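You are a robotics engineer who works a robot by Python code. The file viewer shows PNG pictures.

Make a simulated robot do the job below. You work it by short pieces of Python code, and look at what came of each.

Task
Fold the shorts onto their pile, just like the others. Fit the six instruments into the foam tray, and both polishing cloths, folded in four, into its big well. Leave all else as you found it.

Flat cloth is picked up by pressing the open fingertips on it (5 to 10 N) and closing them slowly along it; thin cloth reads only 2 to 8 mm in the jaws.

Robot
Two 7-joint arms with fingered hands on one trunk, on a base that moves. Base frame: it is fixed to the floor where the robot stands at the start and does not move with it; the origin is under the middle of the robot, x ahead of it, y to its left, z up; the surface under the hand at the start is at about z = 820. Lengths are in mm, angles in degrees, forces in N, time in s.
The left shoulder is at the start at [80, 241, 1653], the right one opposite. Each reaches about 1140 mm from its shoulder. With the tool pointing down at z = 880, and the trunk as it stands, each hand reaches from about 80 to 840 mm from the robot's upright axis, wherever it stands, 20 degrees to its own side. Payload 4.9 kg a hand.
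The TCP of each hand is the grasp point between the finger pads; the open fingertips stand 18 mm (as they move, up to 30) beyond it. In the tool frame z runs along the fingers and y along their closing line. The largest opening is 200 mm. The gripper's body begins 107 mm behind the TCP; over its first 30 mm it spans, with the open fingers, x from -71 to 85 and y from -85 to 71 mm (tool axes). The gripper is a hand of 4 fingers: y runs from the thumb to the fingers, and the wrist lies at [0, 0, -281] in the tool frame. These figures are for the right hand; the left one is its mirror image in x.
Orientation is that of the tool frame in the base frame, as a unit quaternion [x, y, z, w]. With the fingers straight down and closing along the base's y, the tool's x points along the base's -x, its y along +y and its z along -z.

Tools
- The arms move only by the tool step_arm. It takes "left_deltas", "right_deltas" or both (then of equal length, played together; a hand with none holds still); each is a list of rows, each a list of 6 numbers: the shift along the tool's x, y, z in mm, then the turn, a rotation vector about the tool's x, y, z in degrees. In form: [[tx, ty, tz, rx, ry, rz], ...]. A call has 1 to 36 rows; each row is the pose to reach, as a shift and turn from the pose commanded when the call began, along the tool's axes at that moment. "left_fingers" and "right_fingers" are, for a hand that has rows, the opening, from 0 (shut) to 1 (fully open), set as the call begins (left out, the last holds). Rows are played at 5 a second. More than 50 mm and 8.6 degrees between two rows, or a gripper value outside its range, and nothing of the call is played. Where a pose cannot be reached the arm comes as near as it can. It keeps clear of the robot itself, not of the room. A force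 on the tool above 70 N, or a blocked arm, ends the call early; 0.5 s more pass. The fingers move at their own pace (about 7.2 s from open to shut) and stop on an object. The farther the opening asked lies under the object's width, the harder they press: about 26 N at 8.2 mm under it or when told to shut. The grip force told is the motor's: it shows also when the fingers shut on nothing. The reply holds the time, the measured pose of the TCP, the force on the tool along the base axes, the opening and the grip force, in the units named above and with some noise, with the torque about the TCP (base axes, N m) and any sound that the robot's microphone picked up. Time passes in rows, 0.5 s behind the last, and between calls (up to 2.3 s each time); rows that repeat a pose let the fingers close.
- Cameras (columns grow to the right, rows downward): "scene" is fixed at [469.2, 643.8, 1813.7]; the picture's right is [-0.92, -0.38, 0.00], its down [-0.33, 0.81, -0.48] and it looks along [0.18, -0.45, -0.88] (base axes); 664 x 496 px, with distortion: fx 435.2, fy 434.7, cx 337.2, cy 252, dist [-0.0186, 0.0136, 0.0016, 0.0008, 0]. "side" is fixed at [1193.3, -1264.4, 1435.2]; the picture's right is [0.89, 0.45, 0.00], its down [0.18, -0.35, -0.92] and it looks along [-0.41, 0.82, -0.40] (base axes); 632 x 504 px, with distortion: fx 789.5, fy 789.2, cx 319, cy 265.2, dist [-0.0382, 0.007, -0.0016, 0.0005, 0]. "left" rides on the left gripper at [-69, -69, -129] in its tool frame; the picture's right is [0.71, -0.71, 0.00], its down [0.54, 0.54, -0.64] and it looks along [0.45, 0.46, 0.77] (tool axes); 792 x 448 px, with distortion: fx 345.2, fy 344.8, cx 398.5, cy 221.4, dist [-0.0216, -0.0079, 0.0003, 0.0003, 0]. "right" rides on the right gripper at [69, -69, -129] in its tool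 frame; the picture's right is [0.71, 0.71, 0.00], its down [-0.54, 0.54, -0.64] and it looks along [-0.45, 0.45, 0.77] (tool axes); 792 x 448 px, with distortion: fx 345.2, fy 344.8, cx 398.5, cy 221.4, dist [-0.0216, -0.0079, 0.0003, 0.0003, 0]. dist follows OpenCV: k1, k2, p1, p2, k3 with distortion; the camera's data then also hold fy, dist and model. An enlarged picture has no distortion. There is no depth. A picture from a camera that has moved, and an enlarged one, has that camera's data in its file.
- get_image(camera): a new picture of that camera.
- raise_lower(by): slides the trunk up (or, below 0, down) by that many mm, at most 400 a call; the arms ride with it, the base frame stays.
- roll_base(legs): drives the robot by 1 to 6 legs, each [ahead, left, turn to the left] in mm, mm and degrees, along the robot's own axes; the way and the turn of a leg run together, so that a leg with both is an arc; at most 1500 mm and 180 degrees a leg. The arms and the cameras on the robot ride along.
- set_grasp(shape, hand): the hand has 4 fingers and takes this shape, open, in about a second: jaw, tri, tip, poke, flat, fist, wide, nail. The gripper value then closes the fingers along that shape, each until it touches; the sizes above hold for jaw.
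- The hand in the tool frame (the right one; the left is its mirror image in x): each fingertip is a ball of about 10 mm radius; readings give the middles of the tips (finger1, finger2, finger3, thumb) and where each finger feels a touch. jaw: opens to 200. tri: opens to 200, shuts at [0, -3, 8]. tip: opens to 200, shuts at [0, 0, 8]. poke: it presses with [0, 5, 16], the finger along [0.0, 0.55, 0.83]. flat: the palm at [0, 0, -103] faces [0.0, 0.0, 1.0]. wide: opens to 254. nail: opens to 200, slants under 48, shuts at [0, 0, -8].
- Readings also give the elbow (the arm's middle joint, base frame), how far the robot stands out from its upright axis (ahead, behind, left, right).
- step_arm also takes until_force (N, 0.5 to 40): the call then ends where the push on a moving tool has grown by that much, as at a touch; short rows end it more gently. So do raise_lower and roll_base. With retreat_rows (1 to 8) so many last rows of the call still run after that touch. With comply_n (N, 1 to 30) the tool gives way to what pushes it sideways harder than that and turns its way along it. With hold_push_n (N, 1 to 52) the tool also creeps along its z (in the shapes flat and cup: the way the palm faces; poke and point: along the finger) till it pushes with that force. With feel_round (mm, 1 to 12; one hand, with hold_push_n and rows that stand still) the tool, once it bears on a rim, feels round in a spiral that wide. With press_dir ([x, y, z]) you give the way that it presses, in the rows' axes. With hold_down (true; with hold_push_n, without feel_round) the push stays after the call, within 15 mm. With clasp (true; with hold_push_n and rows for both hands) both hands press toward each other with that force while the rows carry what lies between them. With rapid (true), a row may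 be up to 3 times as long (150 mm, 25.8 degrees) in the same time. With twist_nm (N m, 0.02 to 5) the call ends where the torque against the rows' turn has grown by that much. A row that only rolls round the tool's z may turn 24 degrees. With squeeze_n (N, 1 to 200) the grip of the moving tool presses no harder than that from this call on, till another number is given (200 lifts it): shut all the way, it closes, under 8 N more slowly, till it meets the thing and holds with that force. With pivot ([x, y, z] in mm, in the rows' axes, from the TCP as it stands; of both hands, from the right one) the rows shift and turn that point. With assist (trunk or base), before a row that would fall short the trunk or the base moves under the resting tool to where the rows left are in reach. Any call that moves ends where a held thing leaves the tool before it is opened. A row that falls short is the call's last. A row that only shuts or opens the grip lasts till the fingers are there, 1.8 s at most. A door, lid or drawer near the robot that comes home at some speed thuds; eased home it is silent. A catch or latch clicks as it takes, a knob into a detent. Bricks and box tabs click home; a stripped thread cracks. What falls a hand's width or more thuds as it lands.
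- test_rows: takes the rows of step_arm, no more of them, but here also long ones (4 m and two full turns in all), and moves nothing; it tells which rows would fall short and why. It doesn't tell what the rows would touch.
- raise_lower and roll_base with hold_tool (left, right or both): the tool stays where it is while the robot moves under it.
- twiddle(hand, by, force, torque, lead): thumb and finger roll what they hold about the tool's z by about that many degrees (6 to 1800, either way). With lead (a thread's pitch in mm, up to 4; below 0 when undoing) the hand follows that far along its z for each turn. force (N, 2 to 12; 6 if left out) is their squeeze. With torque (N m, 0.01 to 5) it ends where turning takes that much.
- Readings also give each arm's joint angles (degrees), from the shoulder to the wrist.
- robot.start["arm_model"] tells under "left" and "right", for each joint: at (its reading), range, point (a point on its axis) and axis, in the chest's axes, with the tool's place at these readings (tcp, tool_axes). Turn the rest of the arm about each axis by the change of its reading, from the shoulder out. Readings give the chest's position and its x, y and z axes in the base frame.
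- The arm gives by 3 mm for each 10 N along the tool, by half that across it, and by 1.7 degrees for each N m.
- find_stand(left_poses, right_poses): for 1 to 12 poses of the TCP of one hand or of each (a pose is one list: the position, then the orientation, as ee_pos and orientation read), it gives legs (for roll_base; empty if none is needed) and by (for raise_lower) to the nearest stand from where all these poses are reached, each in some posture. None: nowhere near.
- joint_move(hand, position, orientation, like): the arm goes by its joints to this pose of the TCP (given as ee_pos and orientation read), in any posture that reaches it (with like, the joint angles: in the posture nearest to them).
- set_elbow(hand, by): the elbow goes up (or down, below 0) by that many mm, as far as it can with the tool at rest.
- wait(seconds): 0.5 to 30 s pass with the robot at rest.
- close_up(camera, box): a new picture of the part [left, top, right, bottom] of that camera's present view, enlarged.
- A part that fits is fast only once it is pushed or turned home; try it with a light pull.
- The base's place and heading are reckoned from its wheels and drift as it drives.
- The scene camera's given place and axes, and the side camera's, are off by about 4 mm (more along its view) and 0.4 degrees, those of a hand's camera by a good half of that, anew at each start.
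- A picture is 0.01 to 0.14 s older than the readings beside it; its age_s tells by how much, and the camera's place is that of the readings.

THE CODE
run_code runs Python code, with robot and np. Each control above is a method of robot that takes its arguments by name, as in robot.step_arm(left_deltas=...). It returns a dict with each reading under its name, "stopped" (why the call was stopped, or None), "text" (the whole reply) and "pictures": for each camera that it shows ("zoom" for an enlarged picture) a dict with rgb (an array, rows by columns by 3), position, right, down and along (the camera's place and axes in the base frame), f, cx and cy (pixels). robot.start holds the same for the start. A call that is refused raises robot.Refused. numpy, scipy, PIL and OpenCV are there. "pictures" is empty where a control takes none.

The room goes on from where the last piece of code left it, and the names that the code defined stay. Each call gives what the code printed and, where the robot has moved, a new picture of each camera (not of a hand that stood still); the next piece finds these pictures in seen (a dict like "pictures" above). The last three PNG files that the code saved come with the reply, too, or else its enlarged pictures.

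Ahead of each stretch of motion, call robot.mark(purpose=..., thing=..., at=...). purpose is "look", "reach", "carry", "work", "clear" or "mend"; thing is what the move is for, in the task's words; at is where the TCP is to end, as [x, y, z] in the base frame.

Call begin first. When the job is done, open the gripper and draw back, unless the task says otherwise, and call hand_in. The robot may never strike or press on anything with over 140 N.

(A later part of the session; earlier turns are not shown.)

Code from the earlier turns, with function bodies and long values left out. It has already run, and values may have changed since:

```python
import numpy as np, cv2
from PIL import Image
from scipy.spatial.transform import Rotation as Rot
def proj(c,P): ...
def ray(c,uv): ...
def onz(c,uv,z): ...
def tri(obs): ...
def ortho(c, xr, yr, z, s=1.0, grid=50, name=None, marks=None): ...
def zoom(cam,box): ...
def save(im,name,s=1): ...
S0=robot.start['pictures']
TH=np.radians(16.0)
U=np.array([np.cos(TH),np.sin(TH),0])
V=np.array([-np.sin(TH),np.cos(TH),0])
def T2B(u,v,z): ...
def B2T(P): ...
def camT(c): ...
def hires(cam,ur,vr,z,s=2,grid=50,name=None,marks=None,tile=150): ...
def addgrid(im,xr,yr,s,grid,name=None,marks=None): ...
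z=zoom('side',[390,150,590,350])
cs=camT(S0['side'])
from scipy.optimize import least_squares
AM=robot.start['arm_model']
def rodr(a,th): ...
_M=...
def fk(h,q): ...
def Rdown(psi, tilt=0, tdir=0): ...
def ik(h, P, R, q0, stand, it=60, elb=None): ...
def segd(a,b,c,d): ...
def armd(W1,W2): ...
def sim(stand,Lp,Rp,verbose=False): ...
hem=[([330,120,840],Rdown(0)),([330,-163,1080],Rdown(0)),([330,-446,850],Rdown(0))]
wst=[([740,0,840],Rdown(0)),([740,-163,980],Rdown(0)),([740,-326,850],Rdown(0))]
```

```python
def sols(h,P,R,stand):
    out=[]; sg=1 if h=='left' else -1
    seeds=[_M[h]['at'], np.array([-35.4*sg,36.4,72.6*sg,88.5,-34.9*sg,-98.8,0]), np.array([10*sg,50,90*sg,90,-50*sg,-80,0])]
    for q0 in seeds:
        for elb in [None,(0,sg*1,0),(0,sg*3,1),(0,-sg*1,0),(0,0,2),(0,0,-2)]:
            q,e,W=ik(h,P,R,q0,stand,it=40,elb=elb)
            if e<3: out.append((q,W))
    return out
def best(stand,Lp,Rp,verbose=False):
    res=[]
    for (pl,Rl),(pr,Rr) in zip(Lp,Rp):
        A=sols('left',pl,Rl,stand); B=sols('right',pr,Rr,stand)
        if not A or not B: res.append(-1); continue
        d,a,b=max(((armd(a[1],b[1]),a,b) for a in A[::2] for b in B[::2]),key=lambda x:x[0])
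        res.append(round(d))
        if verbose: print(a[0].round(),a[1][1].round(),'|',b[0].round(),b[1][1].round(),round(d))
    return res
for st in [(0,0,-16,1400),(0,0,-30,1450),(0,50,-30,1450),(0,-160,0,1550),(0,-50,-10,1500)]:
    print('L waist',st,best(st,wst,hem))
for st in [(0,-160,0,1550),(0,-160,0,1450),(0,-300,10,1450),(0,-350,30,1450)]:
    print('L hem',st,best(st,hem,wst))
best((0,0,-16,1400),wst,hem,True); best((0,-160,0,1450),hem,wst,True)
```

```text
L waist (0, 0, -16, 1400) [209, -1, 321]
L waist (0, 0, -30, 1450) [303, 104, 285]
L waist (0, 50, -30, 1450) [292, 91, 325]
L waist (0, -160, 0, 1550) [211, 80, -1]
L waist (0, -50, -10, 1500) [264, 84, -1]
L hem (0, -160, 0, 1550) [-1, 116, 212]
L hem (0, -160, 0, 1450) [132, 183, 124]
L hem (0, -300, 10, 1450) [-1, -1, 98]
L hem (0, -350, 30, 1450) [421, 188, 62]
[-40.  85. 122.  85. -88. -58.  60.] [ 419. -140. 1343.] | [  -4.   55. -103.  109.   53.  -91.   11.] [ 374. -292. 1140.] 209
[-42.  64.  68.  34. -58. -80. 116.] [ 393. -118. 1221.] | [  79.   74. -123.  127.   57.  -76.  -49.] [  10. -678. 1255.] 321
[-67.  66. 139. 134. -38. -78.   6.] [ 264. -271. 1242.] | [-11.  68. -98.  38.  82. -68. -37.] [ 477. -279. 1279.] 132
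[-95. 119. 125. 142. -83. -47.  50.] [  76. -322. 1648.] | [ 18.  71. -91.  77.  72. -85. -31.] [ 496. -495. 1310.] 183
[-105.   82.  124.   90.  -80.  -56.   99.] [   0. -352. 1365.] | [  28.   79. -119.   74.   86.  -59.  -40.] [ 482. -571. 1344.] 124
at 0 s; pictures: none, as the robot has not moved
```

```python
from scipy.spatial.transform import Slerp, RotationSpline
from scipy.interpolate import CubicSpline, PchipInterpolator
RT=Rot.from_euler('z',TH).as_matrix()   # table -> base
last=dict(robot.start)
def upd(r):
    global last
    for k,v in r.items():
        if k!='pictures': last[k]=v
    return r
def pose(h):
    return RT.T@np.array(last[h+'_ee_pos'],float), RT.T@Rot.from_quat(last[h+'_orientation']).as_matrix()
def yawtilt(R):
    y=R[:,1]; return round(np.degrees(np.arctan2(-y[0],y[1])),1), round(np.degrees(np.arccos(min(1,-R[2,2]))),1)
def stand():
    x,y,hd=last['robot x, y, heading']; p=RT.T@np.array([x,y,0]); return (p[0],p[1],hd-16,last['chest position'][2])
def show(r=None,hands=('left','right')):
    if r is not None: print('stopped:',r.get('stopped'),'| t',r.get('t'))
    for h in hands:
        P,R=pose(h)
        print(h,P.round(1),yawtilt(R),'w',last[h+'_width'],'g',last[h+'_grasp_force'],'F',(RT.T@np.array(last[h+'_ft_force'])).round(1),'q',np.round(last[h+'_joint angles']).astype(int),'elb',(RT.T@np.array(last[h+'_elbow'])).round())
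    print('stand',np.round(stand(),1))
    if r is not None:
        known=('t:','left_','right_','trunk travel','robot x','stands out','chest ')
        for l in r['text'].split('\n'):
            if l.strip() and (not l.startswith(known) or 'touch' in l): print('  >',l)
def mark(purpose,thing,P): robot.mark(purpose=purpose,thing=thing,at=[float(round(a,1)) for a in RT@np.array(P,float)])
def dense(P0,R0,wps,ts=None):
    Ps=np.array([P0]+[np.array(w[0],float) for w in wps]); Rs=[R0]
    for w in wps: Rs.append(Rs[-1] if w[1] is None else w[1])
    Rs=Rot.from_matrix(np.array(Rs))
    if ts is None:
        d=np.linalg.norm(np.diff(Ps,axis=0),axis=1); a=np.degrees((Rs[:-1].inv()*Rs[1:]).magnitude())
        ts=np.r_[0,np.cumsum(np.maximum(d,a*5.8)+1e-3)]
    ts=np.array(ts,float); ts=ts/ts[-1]
    fp=PchipInterpolator(ts,Ps) if len(ts)>2 else (lambda s: Ps[0]+np.outer(s,Ps[1]-Ps[0]))
    return fp,Slerp(ts,Rs)
def ease(n,r=0.25):
    s=(np.arange(n)+0.5)/n; v=np.minimum(1,np.minimum(s,1-s)/r+0.2); c=np.cumsum(v); return np.clip(c/c[-1],0,1)
def mkrows(P0,R0,f,s):
    P=f[0](s); R=f[1](s)
    return np.c_[(P-P0)@R0,np.degrees((Rot.from_matrix(R0).inv()*R).as_rotvec())],P,R
def plan(left=None,right=None,step=42,turn=8.0,n=None,ts=None,start=None):
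    H={h:w for h,w in (('left',left),('right',right)) if w is not None}
    S={h:(start[h] if start else pose(h)) for h in H}
    F={h:dense(*S[h],H[h],ts) for h in H}
    for m in range(n or 1,200):
        s=ease(m); ok=True; out={}
        for h in H:
            rows,P,R=mkrows(*S[h],F[h],s)
            d=np.linalg.norm(np.diff(np.r_[[S[h][0]],P],axis=0),axis=1).max()
            RR=Rot.concatenate([Rot.from_matrix(S[h][1]),R]); a=np.degrees((RR[:-1].inv()*RR[1:]).magnitude()).max()
            a2=np.linalg.norm(np.diff(np.r_[np.zeros((1,3)),rows[:,3:]],axis=0),axis=1).max()
            if d>step or a>turn: ok=False;break
            out[h]=(rows,P,R)
        if ok: return out
def test(left=None,right=None,**k):
    o=plan(left,right,**k); n=len(next(iter(o.values()))[0])
    idx=np.unique(np.round(np.linspace(0,n-1,min(n,36))).astype(int))
    r=robot.test_rows(**{h+'_deltas':o[h][0][idx].round(3).tolist() for h in o})
    print(n,'rows;',r['text']); return r
def move(left=None,right=None,step=42,turn=8.0,n=None,ts=None,lf=None,rf=None,hold=0,quiet=False,**kw):
    o=plan(left,right,step,turn,n,ts); N=len(next(iter(o.values()))[0])
    S={h:pose(h) for h in o}; i=0; nch=int(np.ceil((N+hold)/36)); per=int(np.ceil(N/nch))
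    while i<N:
        j=min(N,i+per); a={}
        for h in o:
            P0,R0=S[h]; P=o[h][1][i:j]; R=o[h][2][i:j]
            rows=np.c_[(P-P0)@R0,np.degrees((Rot.from_matrix(R0).inv()*R).as_rotvec())].round(3).tolist()
            if j==N: rows+= [rows[-1]]*min(hold,36-len(rows))
            a[h+'_deltas']=rows; S[h]=(P[-1],R[-1].as_matrix())
        if i==0:
            if lf is not None: a['left_fingers']=lf
            if rf is not None: a['right_fingers']=rf
        r=upd(robot.step_arm(**a,**kw)); i=j
        if r['stopped']: break
    if not quiet: show(r,tuple(o))
    return r
mark('reach','shorts',[745,0,900])
r=upd(robot.set_grasp(shape='tip',hand='left'))
r=upd(robot.set_grasp(shape='tip',hand='right'))
print(r['text'])
```

```text
t: 1.8
left_ee_pos: [515.2, 439.5, 1057.9]
left_orientation: [0.0, 1.0, 0.001, -0.001]
left_ft_force: [0.1, -0.1, 1.3]
left_wrist_torque: [-0.04, 0.08, -0.04]
left_width: 199.5
left_grasp_force: 0.1
left_shape: tip
left_fingertips: [[-145.6, -0.1, -14.3], [-0.6, 109.8, 8.1], [146.2, -0.5, -12.9], [0.0, -110.0, 8.7]]
left_joint angles: [-42.7, 43.3, 100.6, 109.0, -42.6, -96.7, 22.1]
left_elbow: [329.0, 67.0, 1322.0]
right_ee_pos: [666.2, -122.7, 1047.8]
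right_orientation: [0.0, 1.0, 0.001, -0.001]
right_ft_force: [0.3, -0.3, 0.0]
right_wrist_torque: [0.04, 0.09, 0.07]
right_width: 199.9
right_grasp_force: 0.0
right_shape: tip
right_fingertips: [[143.5, -0.1, -12.0], [-0.5, 109.7, 8.8], [-144.6, -0.2, -12.6], [0.6, -110.4, 7.9]]
right_joint angles: [35.3, 36.5, -72.6, 88.5, 35.0, -98.8, -50.3]
right_elbow: [328.0, -368.0, 1301.0]
trunk travel left (down, up): [-671.0, 169.0]
robot x, y, heading: [0.5, 1.6, 0.0]
stands out: [820.0, 300.0, 560.0, 460.0]
chest position: [7.0, -0.4, 1652.8]
chest axes: [[1.0, -0.0001, -0.0043], [0.0001, 1.0, 0.0002], [0.0043, -0.0002, 1.0]]
at 2 s; pictures: scene, side
```

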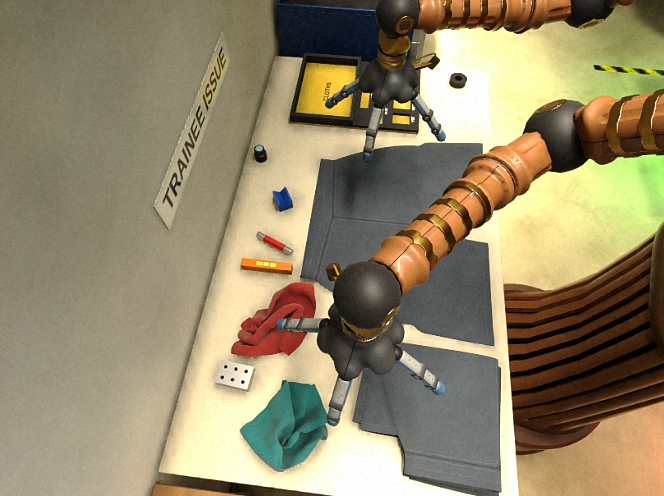

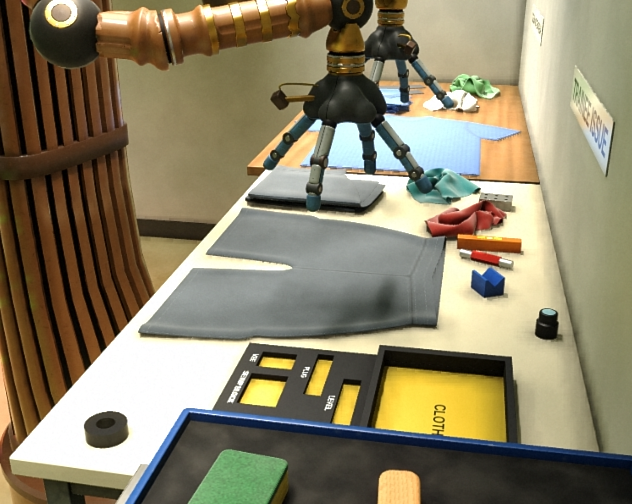

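```python
QO=np.array([35.4,36.4,-72.6,88.5,34.9,-98.8,0])
def sim2(stand,Lp,Rp,verbose=True,el=None,er=None,ql=None,qr=None):
    ql=QO.copy() if ql is None else ql; qr=QO.copy() if qr is None else qr; out=[]
    for (pl,Rl),(pr,Rr) in zip(Lp,Rp):
        ql,e1,Wl=ik('left',pl,Rl,ql,stand,elb=el); qr,e2,Wr=ik('right',pr,Rr,qr,stand,elb=er)
        out.append((round(max(e1,e2)),round(armd(Wl,Wr))))
        if verbose: print(ql.round().astype(int),round(e1),Wl[1].round(),'|',qr.round().astype(int),round(e2),Wr[1].round(),out[-1][1])
    return out
wst=[([750,-3,842],Rdown(20)),([750,-90,930],Rdown(10)),([750,-163,955],Rdown(0)),([750,-240,920],Rdown(0)),([750,-295,855],Rdown(0))]
hem=[([325,112,842],Rdown(0)),([325,-30,1000],Rdown(0)),([325,-163,1055],Rdown(0)),([325,-300,1000],Rdown(0)),([325,-410,855],Rdown(0))]
for st in [(0,0,-16,1430),(0,0,-30,1520)]:
    print(st); sim2(st,wst,hem,el=(0,1,0))
hires('side',(250,820),(-520,200),825,1.8,50,'a.png',tile=160)
```

```text
(0, 0, -16, 1430)
[  26   32  -46   80   23 -103  146] 0 [ 409.  226. 1068.] | [  -4   60 -109  108   55  -83   14] 0 [ 391. -291. 1194.] 117
[  27   52  -70   80   49 -100  158] 0 [ 506.  243. 1168.] | [  12   83 -110  134   71  -81   19] 0 [ 419. -426. 1361.] 257
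[ 20  64 -79  74  62 -92 156] 0 [ 550.  200. 1239.] | [  34   89 -107  145   75  -81    6] 0 [ 327. -571. 1409.] 369
[  7  60 -70  59  55 -90 153] 0 [ 530.  111. 1224.] | [  59   84 -115  143   66  -80  -18] 0 [ 163. -671. 1369.] 392
[ -8  59 -57  37  46 -82 144] 0 [ 489.   17. 1219.] | [  75   72 -127  127   53  -74  -43] 0 [  34. -673. 1272.] 402
(0, 0, -30, 1520)
[ 43  21 -42  81  14 -97 138] 0 [ 380.  185. 1114.] | [-14  40 -98  92  40 -87  -9] 0 [ 235. -289. 1177.] 85
[  45   35  -62   85   31 -101  148] 0 [ 461.  204. 1164.] | [   2   71 -113  121   62  -81    5] 0 [ 326. -436. 1364.] 223
[ 40  48 -75  80  46 -95 152] 0 [ 532.  190. 1230.] | [  21   79 -113  132   66  -81   -5] 0 [ 253. -563. 1420.] 346
[ 25  46 -63  67  40 -91 150] 0 [ 520.  105. 1223.] | [  43   73 -118  129   59  -81  -28] 0 [ 106. -641. 1370.] 387
[  9  45 -47  47  32 -82 144] 0 [ 494.   18. 1226.] | [  61   55 -121  110   46  -78  -57] 0 [ -24. -604. 1248.] 404
at 2 s; pictures: a.png
```

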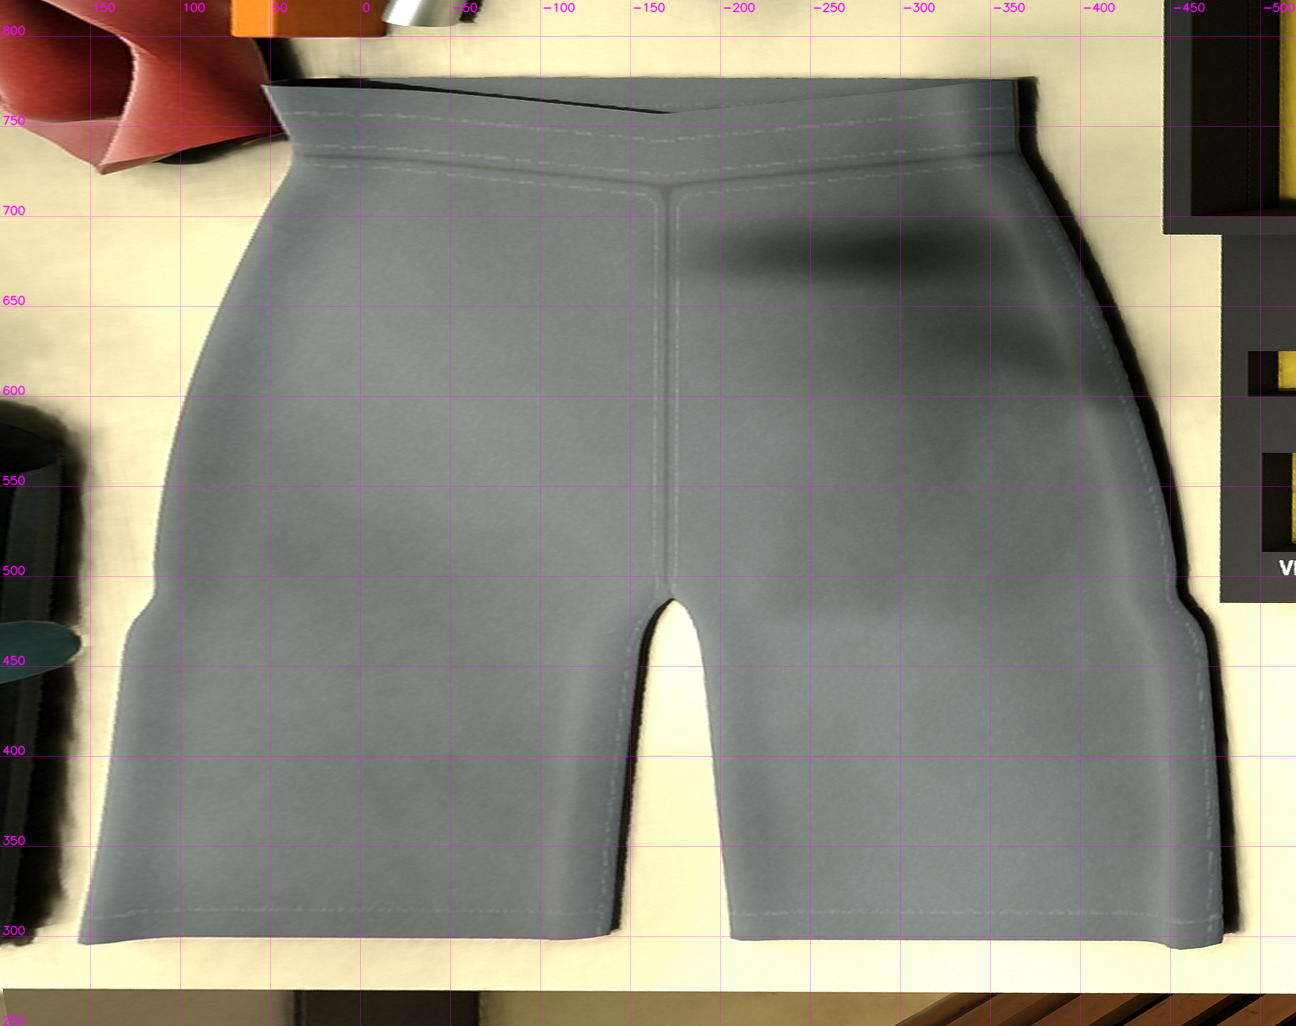

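```python
def ikj3(h,P,R,j3,st=None,j7=0):
    st=st or stand(); Rs=Rot.from_euler('z',st[2],degrees=True).as_matrix(); o=np.array([st[0],st[1],st[3]])+Rs@np.array([7,0,0])
    p=Rs.T@(np.asarray(P,float)-o); Rr=Rs.T@R
    def f(q):
        t,Rt,_,_=fk(h,q); return np.r_[p-t,300*Rot.from_matrix(Rr@Rt.T).as_rotvec(),(q[2]-j3)*1.0]
    q0=QO.copy(); q0[6]=j7; q0[2]=j3
    s=least_squares(f,q0,bounds=(_M[h]['rg'][:,0],_M[h]['rg'][:,1])); t,Rt,pts,_=fk(h,s.x)
    return s.x,np.linalg.norm(s.fun[:6]),np.r_[pts[[1,3,5]],[t]]@Rs.T+o
def jmove(h,P,R,like=None):
    a=dict(hand=h,position=(RT@np.array(P,float)).round(2).tolist(),orientation=Rot.from_matrix(RT@R).as_quat().round(6).tolist())
    if like is not None: a['like']=[float(x) for x in like]
    r=upd(robot.joint_move(**a)); show(r,(h,)); return r
q,e,W=ikj3('left',[742,25,1120],Rdown(20),-90,j7=150); print(q.round(),e,W.round())
mark('reach','shorts (waist corner)',[742,25,1120])
r=jmove('left',[742,25,1120],Rdown(20),q)
test(left=[([750,-3,1110],Rdown(20))],right=[([430,-130,1090],Rdown(-8)),([328,112,1110],Rdown(0))],ts=None) if False else None
```

```text
[ 45.  59. -90.  88.  60. -89. 169.] 2.499820365421516e-13 [[ 144.  211. 1653.]
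 [ 502.  362. 1426.]
 [ 742.   25. 1401.]
 [ 742.   25. 1120.]]
stopped: None | t 10.7
left [ 741.8   25.3 1120.3] (np.float64(20.2), np.float64(0.1)) w 199.5 g 0.0 F [-1.  -1.6 -1. ] q [ 46  56 -86  90  56 -93 168] elb [ 488.  359. 1407.]
stand [ 9.0000e-01  1.4000e+00 -1.6000e+01  1.6529e+03]
at 11 s; pictures: scene, left, side
```

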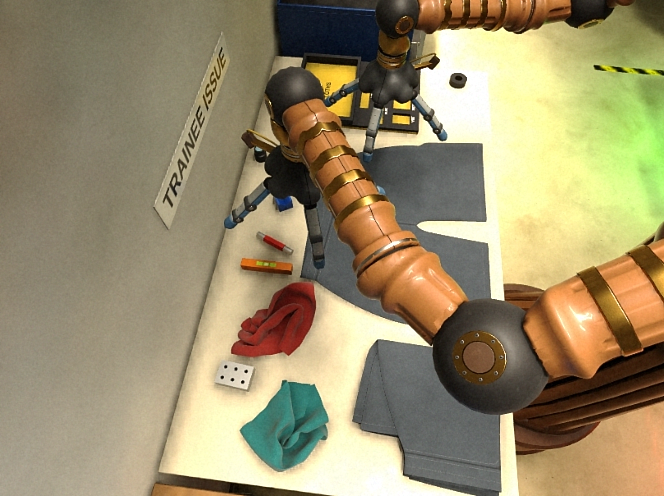

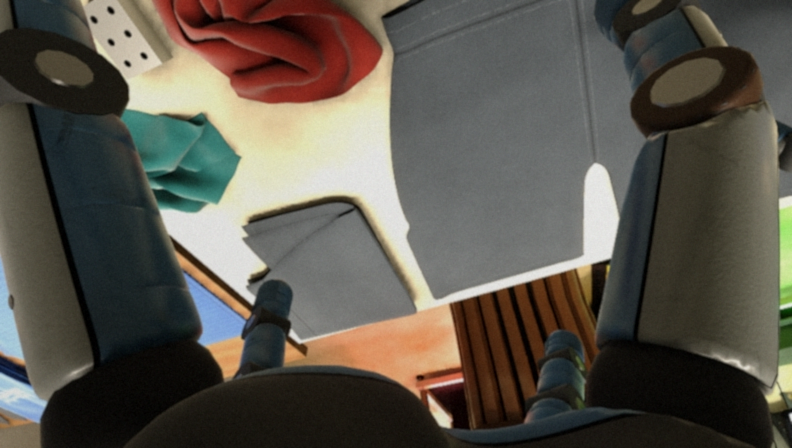

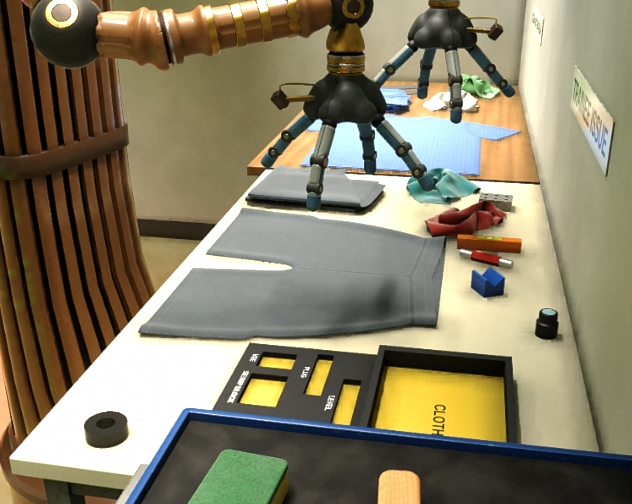

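```python
def yawtilt(R):
    y=R[:,1]; return (round(float(np.degrees(np.arctan2(-y[0],y[1]))),1), round(float(np.degrees(np.arccos(min(1,-R[2,2])))),1))
np.set_printoptions(suppress=True,linewidth=200)
PILE0=hires('scene',(250,680),(100,520),850,2.2,50,'a.png',tile=130)
hires('scene',(620,1000),(0,500),830,2.6,50,'b.png',tile=112)
L1=seen['left']
ortho(camT(L1),(250,1000),(-300,520),824,1.4,50,'c.png')
test(left=[([746,10,1115],Rdown(110)),([750,-3,1110],Rdown(200))],right=[([440,-130,1085],Rdown(-8)),([328,112,1110],Rdown(0))])
```

```text
27 rows; left hand would fall short: row 13, 15, 16, 17, 18, 19, 20, 21, 22, 23, 24, 25, 26, 27 (row 13: the arm would meet the other arm; short by 1.0 mm and 7.0 degrees; another posture of the arm reaches the last pose; with assist the robot looks for a place from which the rows are in reach)
right hand would fall short: row 13 (row 13: the arm would meet the other arm; short by 12.0 mm and 0.0 degrees; another posture of the arm reaches the last pose; with assist the robot looks for a place from which the rows are in reach)
left fingertips at the last pose, as now bent (base frame): [[603.0, 118.0, 1123.0], [786.0, 114.0, 1102.0], [840.0, 289.0, 1123.0], [658.0, 293.0, 1102.0]]
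right fingertips at the last pose, as now bent (base frame): [[143.0, 157.0, 1123.0], [253.0, 302.0, 1102.0], [423.0, 238.0, 1123.0], [313.0, 92.0, 1102.0]]
at 11 s; pictures: scene, side, a.png, b.png, c.png
```

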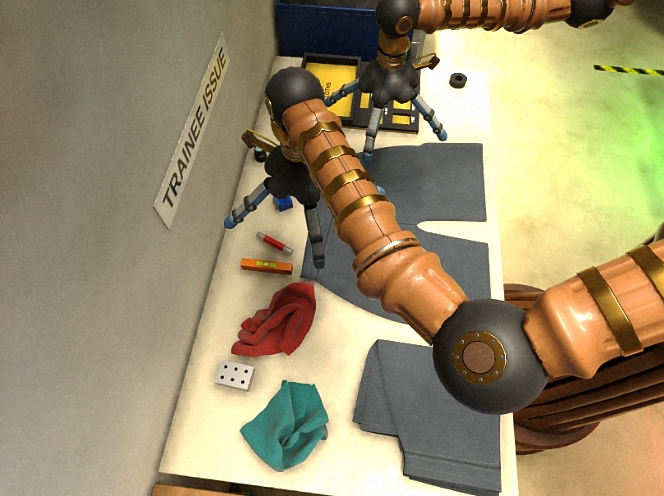

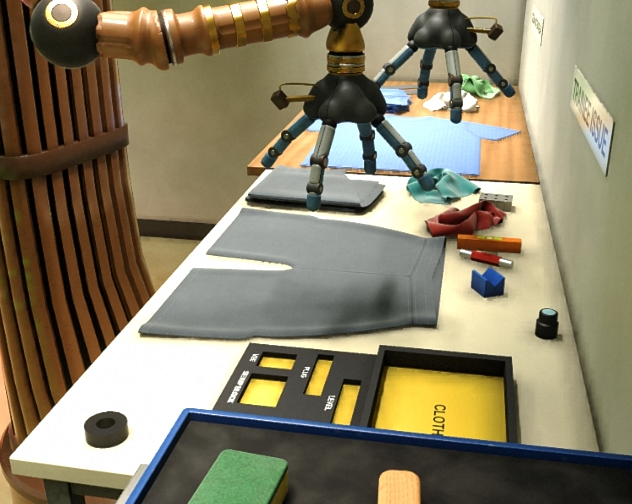

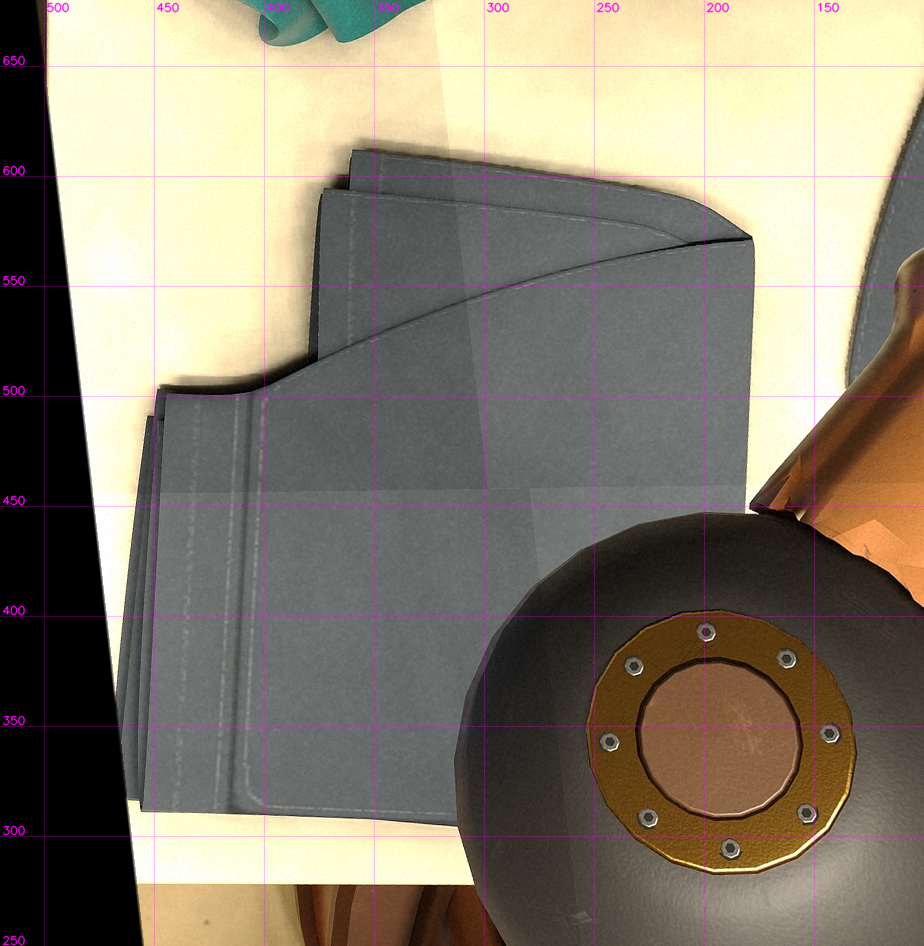

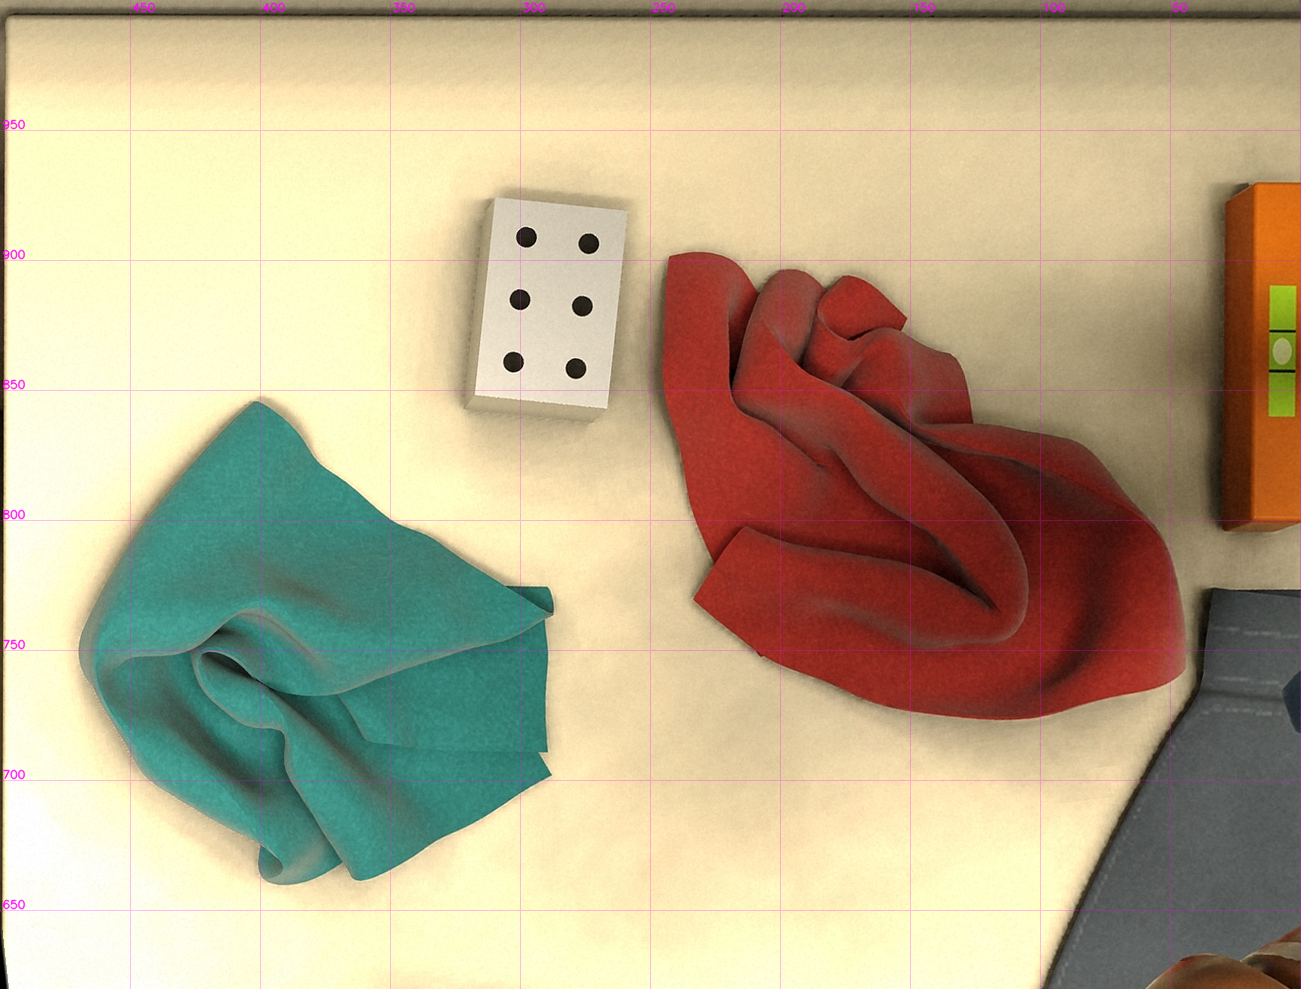

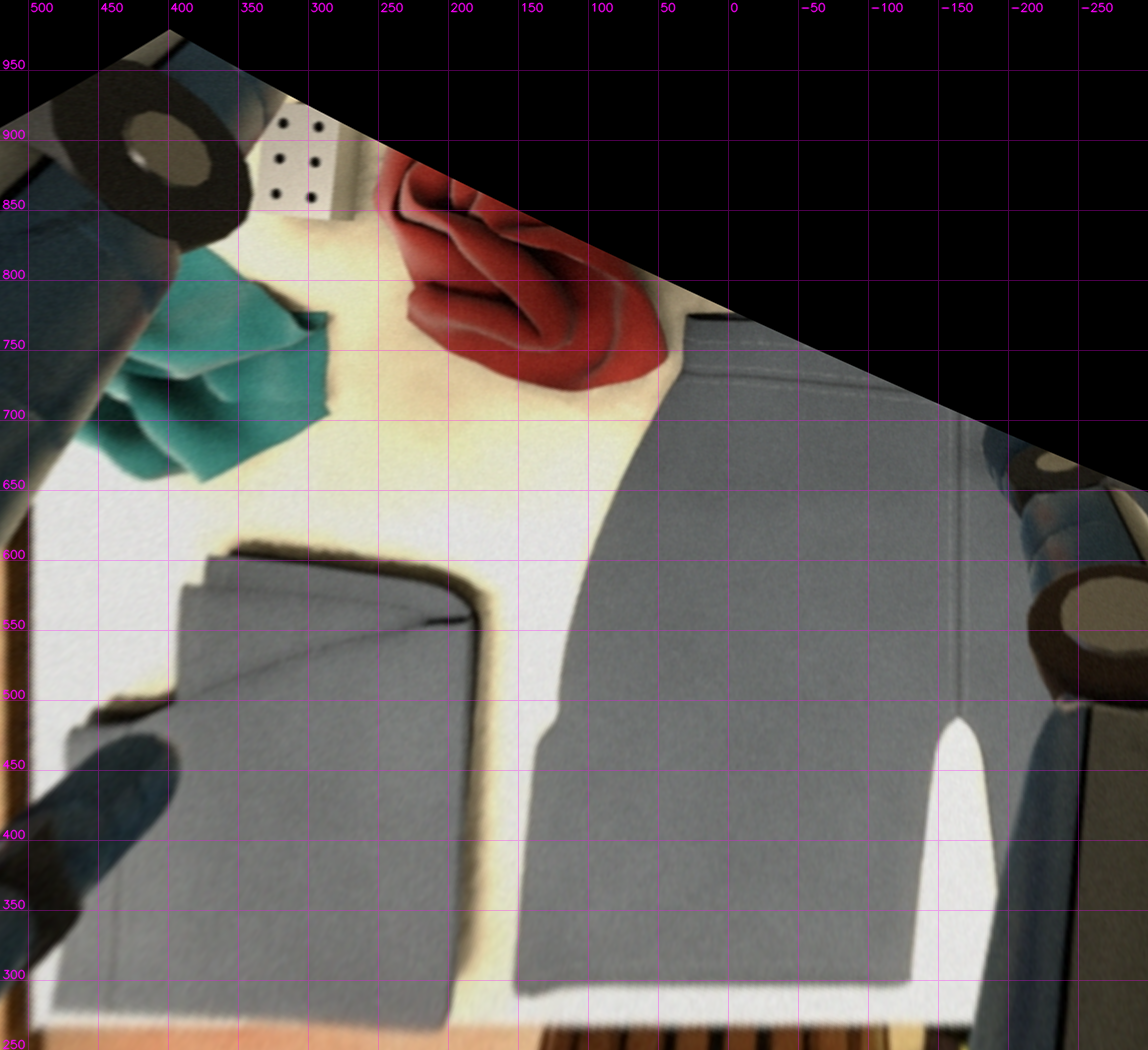

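```python
def test(left=None,right=None,**k):
    o=plan(left,right,**k); n=len(next(iter(o.values()))[0])
    idx=np.unique(np.round(np.linspace(0,n-1,min(n,36))).astype(int))
    r=robot.test_rows(**{h+'_deltas':o[h][0][idx].round(3).tolist() for h in o})
    print(n,'rows;','\n'.join(l for l in r['text'].split('\n') if 'fingertips at' not in l)); return r
test(left=[([746,10,1115],Rdown(110)),([750,-3,1110],Rdown(200))])
test(right=[([370,-200,1085],Rdown(-8)),([328,112,1110],Rdown(0))])
test(left=[([750,10,1115],Rdown(110)),([750,-3,1110],Rdown(200))],right=[([370,-230,1075],Rdown(-8)),([328,112,1110],Rdown(0))],ts=[0,1,2])
```

```text
27 rows; left hand would fall short: row 15, 16, 17, 18, 19, 20, 21, 22, 23, 24, 25, 26, 27 (row 15: joint 7 at its end (1 is at the shoulder); short by 2.0 mm and 8.0 degrees; another posture of the arm reaches the last pose; with assist the robot looks for a place from which the rows are in reach)
19 rows; every row is in reach
27 rows; left hand would fall short: row 15, 16, 17, 18, 19, 20, 21, 22, 23, 24, 25, 26, 27 (row 15: joint 7 at its end (1 is at the shoulder); short by 1.0 mm and 8.0 degrees; another posture of the arm reaches the last pose; with assist the robot looks for a place from which the rows are in reach)
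at 11 s; pictures: scene, side
```

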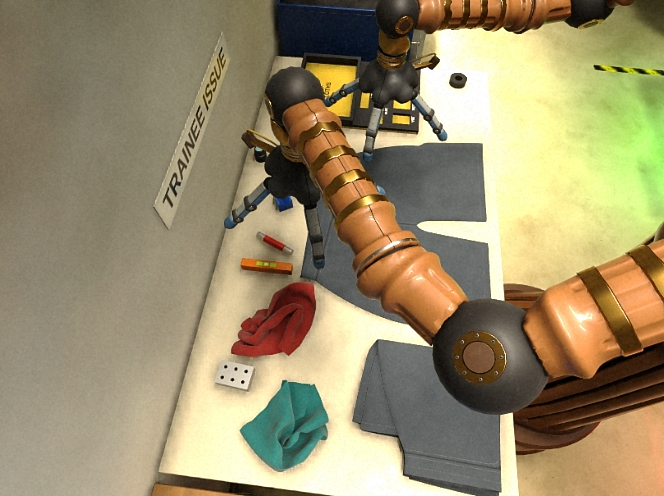

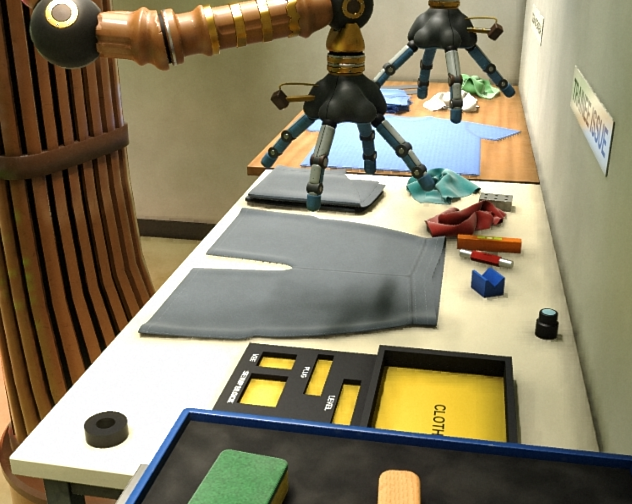

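```python
L=[([748,8,1114],Rdown(19)),([750,-4,1110],Rdown(18))]; R_=[([380,-200,1085],Rdown(-8)),([328,112,1110],Rdown(0))]
t=test(left=L,right=R_,ts=[0,1,2],n=24)
if 'short' not in t['text']:
    mark('reach','shorts (waist and hem corners)',[750,-4,900])
    move(left=L,right=R_,ts=[0,1,2],n=24,lf=0.24,rf=0.24)
    r=upd(robot.raise_lower(by=-213)); show(r)
    print(last['left_fingertips'],last['right_fingertips'])
```

```text
24 rows; every row is in reach
stopped: None | t 16.6
left [ 749.8   -3.8 1110.2] (17.7, 0.3) w 47.1 g 0.1 F [-2.5  1.1  1.4] q [ 41  56 -86  86  56 -91 166] elb [ 499.  332. 1408.]
right [ 327.1  112.  1110. ] (-0.1, 0.2) w 47.1 g 0.1 F [ 1.2 -0.6  0.6] q [   0   45  -96  113   45 -102    4] elb [ 321. -300. 1331.]
stand [   0.9    1.4  -16.  1652.7]
  > left joints allow a turn about the tool's z of: [340.0, -30.0]
  > right joints allow a turn about the tool's z of: [180.0, -200.0]
stopped: None | t 19.8
left [749.6  -4.1 897.1] (17.7, 0.4) w 47.1 g 0.1 F [-1.4 -1.  -1. ] q [ 41  57 -86  86  56 -91 166] elb [ 500.  332. 1196.]
right [326.  112.2 897.2] (-0.1, 0.2) w 47.1 g 0.0 F [-0.2  0.4 -0.5] q [   0   45  -96  113   46 -102    5] elb [ 323. -300. 1121.]
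stand [   0.9    1.4  -16.  1439.4]
[[-146.0, 0.1, -13.2], [0.2, 32.2, 8.0], [146.2, -0.5, -12.9], [-0.3, -33.7, 7.8]] [[143.6, -0.1, -10.5], [0.0, 32.5, 8.4], [-146.2, 0.2, -13.7], [-0.5, -34.7, 7.9]]
at 20 s; pictures: scene, right, left, side
```

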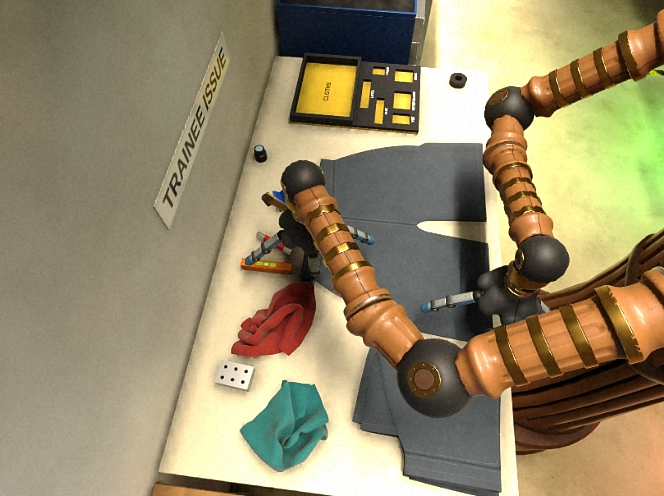

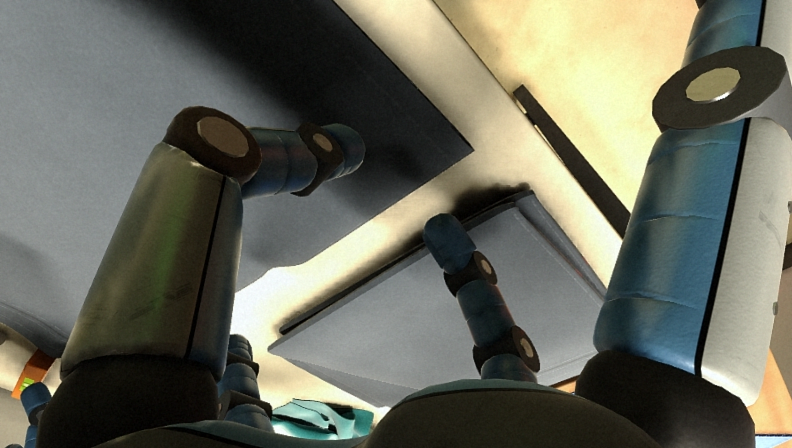

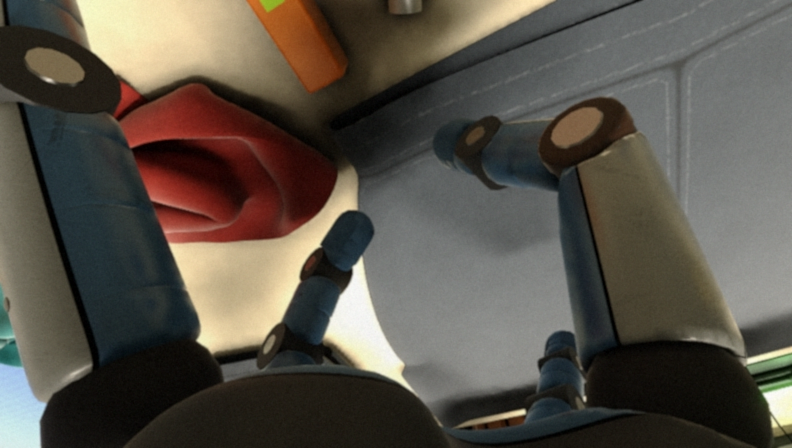

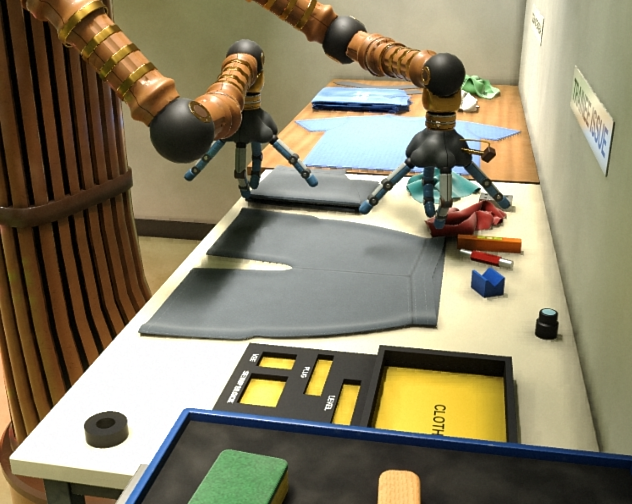

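```python
TRAYZ=zoom('scene',[285,45,425,150]); save(TRAYZ,'a.png',1.8)
SC2=seen['scene']; SD2=seen['side']
def tips(h):
    P,R=pose(h); return P+np.array(last[h+'_fingertips'])@R.T
cl=camT(seen['left']); cr=camT(seen['right'])
print('waist corner',tri([(cl,(332,127)),(camT(L1),(383,17))]), tri([(cl,(332,127)),(camT(seen['side']),(445,237))]))
print('hem corner',tri([(cr,(473,150)),(camT(L1),(431,301)),(camT(seen['side']),(242,208))]))
ortho(cl,(680,950),(-100,120),826,3,25,'b.png',marks=tips('left'))
ortho(cr,(250,450),(20,240),826,3,25,'c.png',marks=tips('right'))
def arc(u,v0,v1,z0,z1,H,ps0,ps1,n=6):
    out=[]
    for k in range(1,n+1):
        a=np.pi*k/n; s=0.5*(k/n)+0.5*(1-np.cos(a))/2
        out.append(([u,v0+(v1-v0)*s,z0+(z1-z0)*s+H*np.sin(a)],Rdown(ps0+(ps1-ps0)*k/n)))
    return out
test(left=arc(750,-20,-298,842,858,112,18,-12),right=arc(328,92,-412,842,858,205,0,0),ts=range(7))
```

```text
waist corner (array([774.87257267,  26.97725944, 830.91253871]), [0.5, 0.5]) (array([774.38663048,  25.96892217, 833.45195044]), [0.9, 0.9])
hem corner (array([296.84781873, 155.67836056, 826.47296879]), [3.9, 5.3, 3.4])
21 rows; every row is in reach
at 20 s; pictures: scene, side, a.png, b.png, c.png
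```

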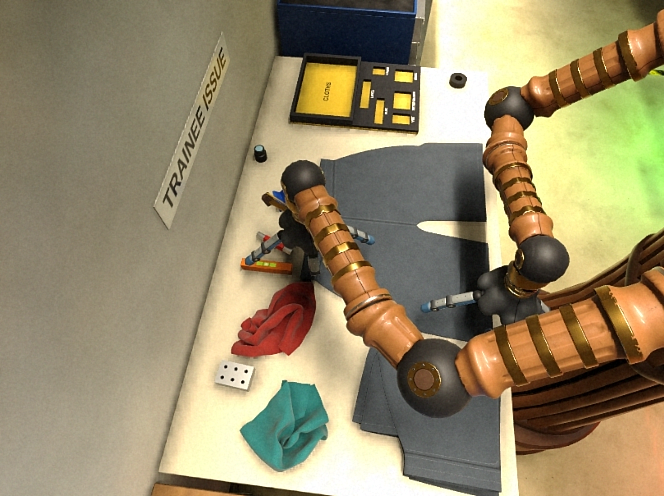

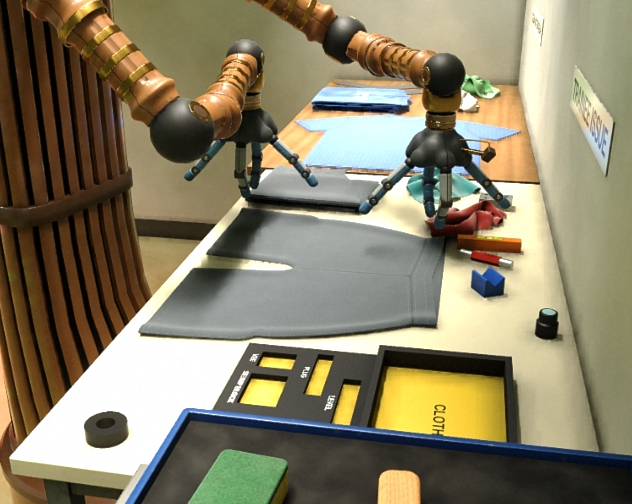

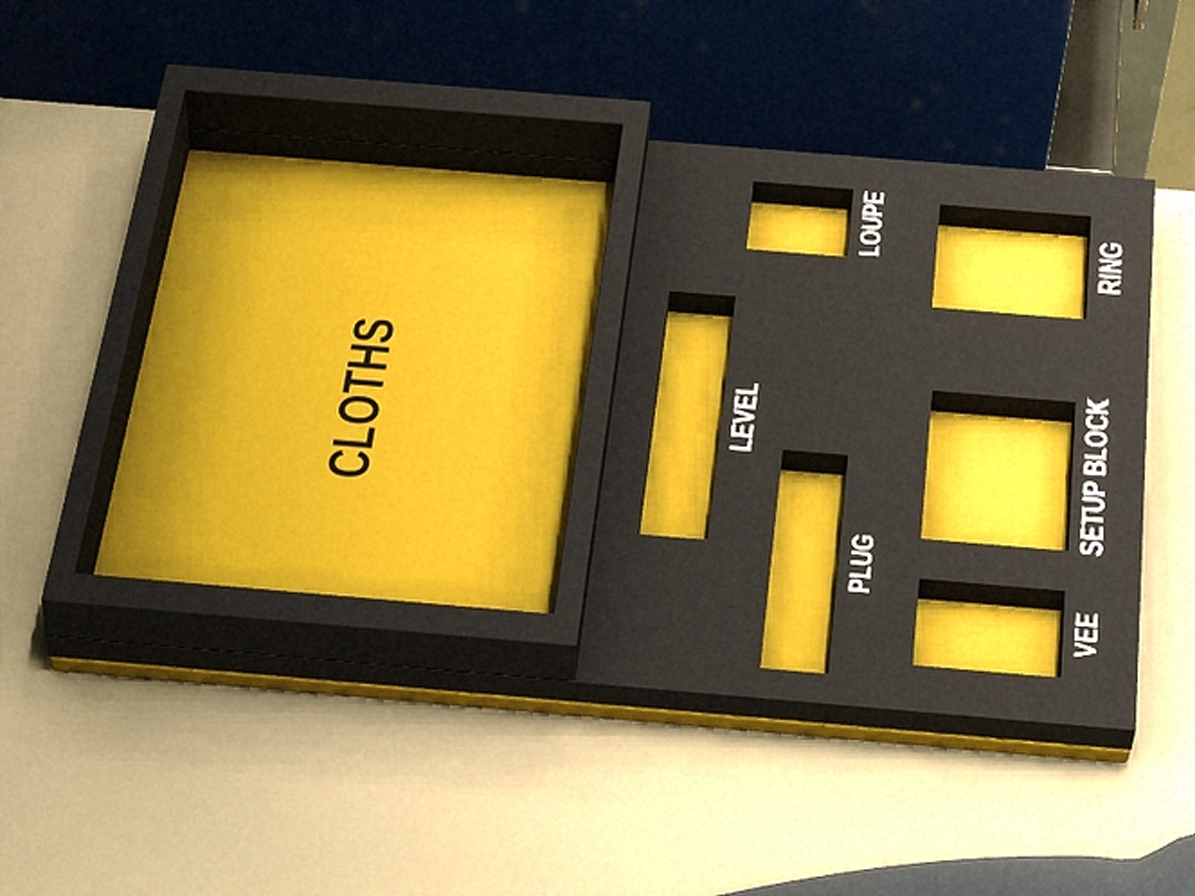

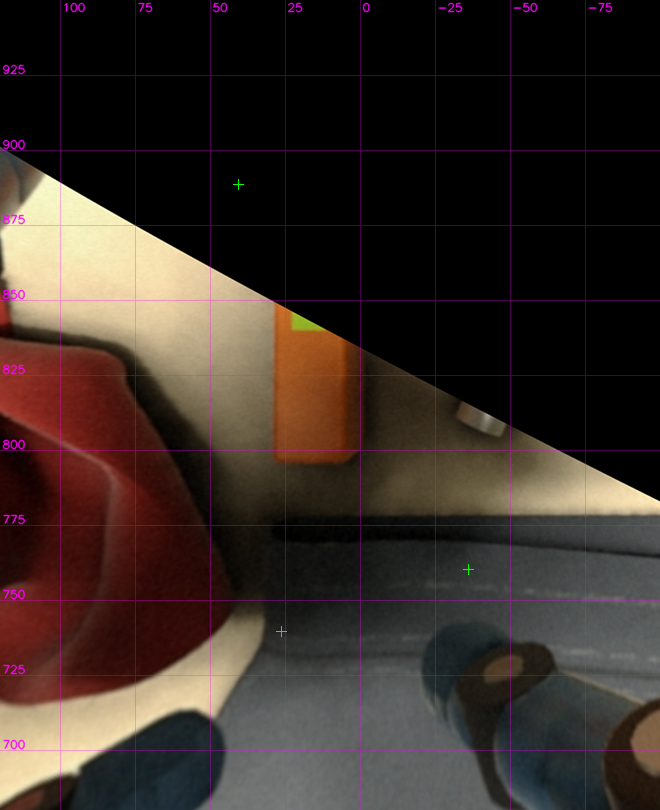

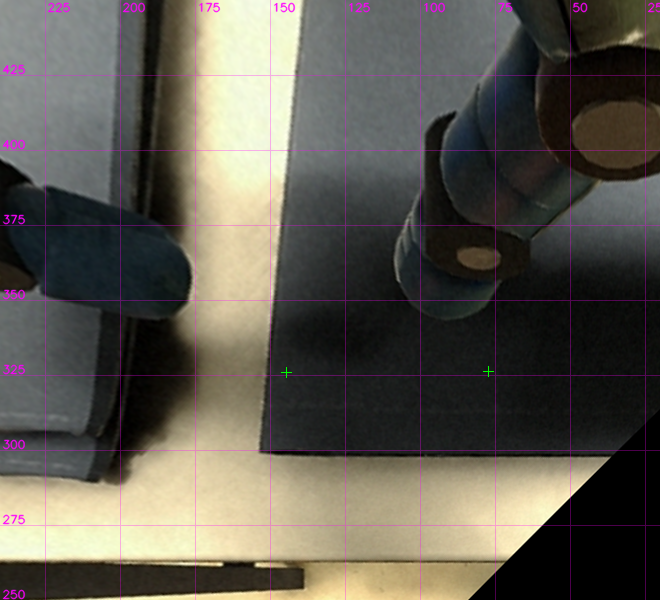

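```python
mark('reach','shorts (waist and hem corners)',[742,0,842])
move(left=[([743,-1,872],Rdown(30)),([742,0,848],Rdown(30))],right=[([326,112,872],Rdown(0)),([326,112,848],Rdown(0))],step=14,turn=4,ts=[0,1,1.7])
Z=[[0,0,0,0,0,0]]
r=upd(robot.step_arm(left_deltas=Z*8,right_deltas=Z*8,hold_push_n=8)); show(r); print(r['text'])
```

```text
stopped: None | t 21.7
left [741.8   0.2 847.7] (30.2, 0.3) w 47.1 g 0.1 F [-2.   0.  -0.4] q [ 40  46 -77  82  44 -94 172] elb [ 458.  306. 1135.]
right [326.8 111.5 848.1] (-0.1, 0.1) w 47.1 g 0.0 F [ 0.5 -0.5  0.5] q [  1  43 -99 108  42 -97   2] elb [ 309. -303. 1109.]
stand [   0.9    1.4  -16.  1440.1]
  > left joints allow a turn about the tool's z of: [360.0, -20.0]
  > right joints allow a turn about the tool's z of: [200.0, -200.0]
stopped: None | t 23.8
left [742.6  -0.4 840.9] (30.2, 0.1) w 49.0 g 0.1 F [-1.9 -0.7  6.8] q [ 40  45 -77  82  44 -93 171] elb [ 456.  304. 1132.]
right [326.2 111.3 840.7] (-0.1, 0.1) w 47.5 g 0.1 F [ 0.8 -1.2  7.7] q [   1   43 -100  108   42  -96    2] elb [ 307. -303. 1107.]
stand [   0.9    1.4  -16.  1440.2]
  > left joints allow a turn about the tool's z of: [360.0, -10.0]
  > right joints allow a turn about the tool's z of: [200.0, -200.0]
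t: 23.8
left_ee_pos: [713.9, 204.3, 840.9]
left_orientation: [-0.392, 0.92, 0.0, 0.001]
left_ft_force: [-1.6, -1.2, 6.8]
left_mean force: [-1.72, -0.83, 4.96]
left_wrist_torque: [-0.02, -0.45, -0.13]
left_width: 49.0
left_grasp_force: 0.1
left_shape: tip
left_fingertips: [[-146.0, 0.1, -13.2], [-0.4, 33.5, 7.9], [146.2, -0.5, -12.9], [0.7, -33.0, 7.4]]
left_joint angles: [39.9, 45.3, -77.2, 81.7, 43.6, -92.8, 171.2]
left_elbow: [354.0, 418.0, 1132.0]
right_ee_pos: [282.9, 196.9, 840.7]
right_orientation: [-0.138, 0.99, 0.0, 0.001]
right_ft_force: [1.1, -0.9, 7.7]
right_mean force: [0.93, -0.48, 5.26]
right_wrist_torque: [-0.15, 0.04, -0.08]
right_width: 47.5
right_grasp_force: 0.1
right_shape: tip
right_fingertips: [[143.6, -0.1, -10.5], [0.0, 32.5, 8.4], [-146.2, 0.2, -13.7], [0.8, -33.2, 8.1]]
right_joint angles: [1.2, 42.7, -99.8, 107.6, 42.0, -96.5, 1.8]
right_elbow: [379.0, -207.0, 1107.0]
left joints allow a turn about the tool's z of: [360.0, -10.0]
right joints allow a turn about the tool's z of: [200.0, -200.0]
trunk travel left (down, up): [-458.0, 382.0]
robot x, y, heading: [0.5, 1.6, 0.0]
stands out: [840.0, 300.0, 510.0, 320.0]
chest position: [4.7, 1.3, 1440.2]
chest axes: [[1.0, -0.0001, -0.0032], [0.0001, 1.0, -0.001], [0.0032, 0.001, 1.0]]
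at 24 s; pictures: scene, right, left, side
```

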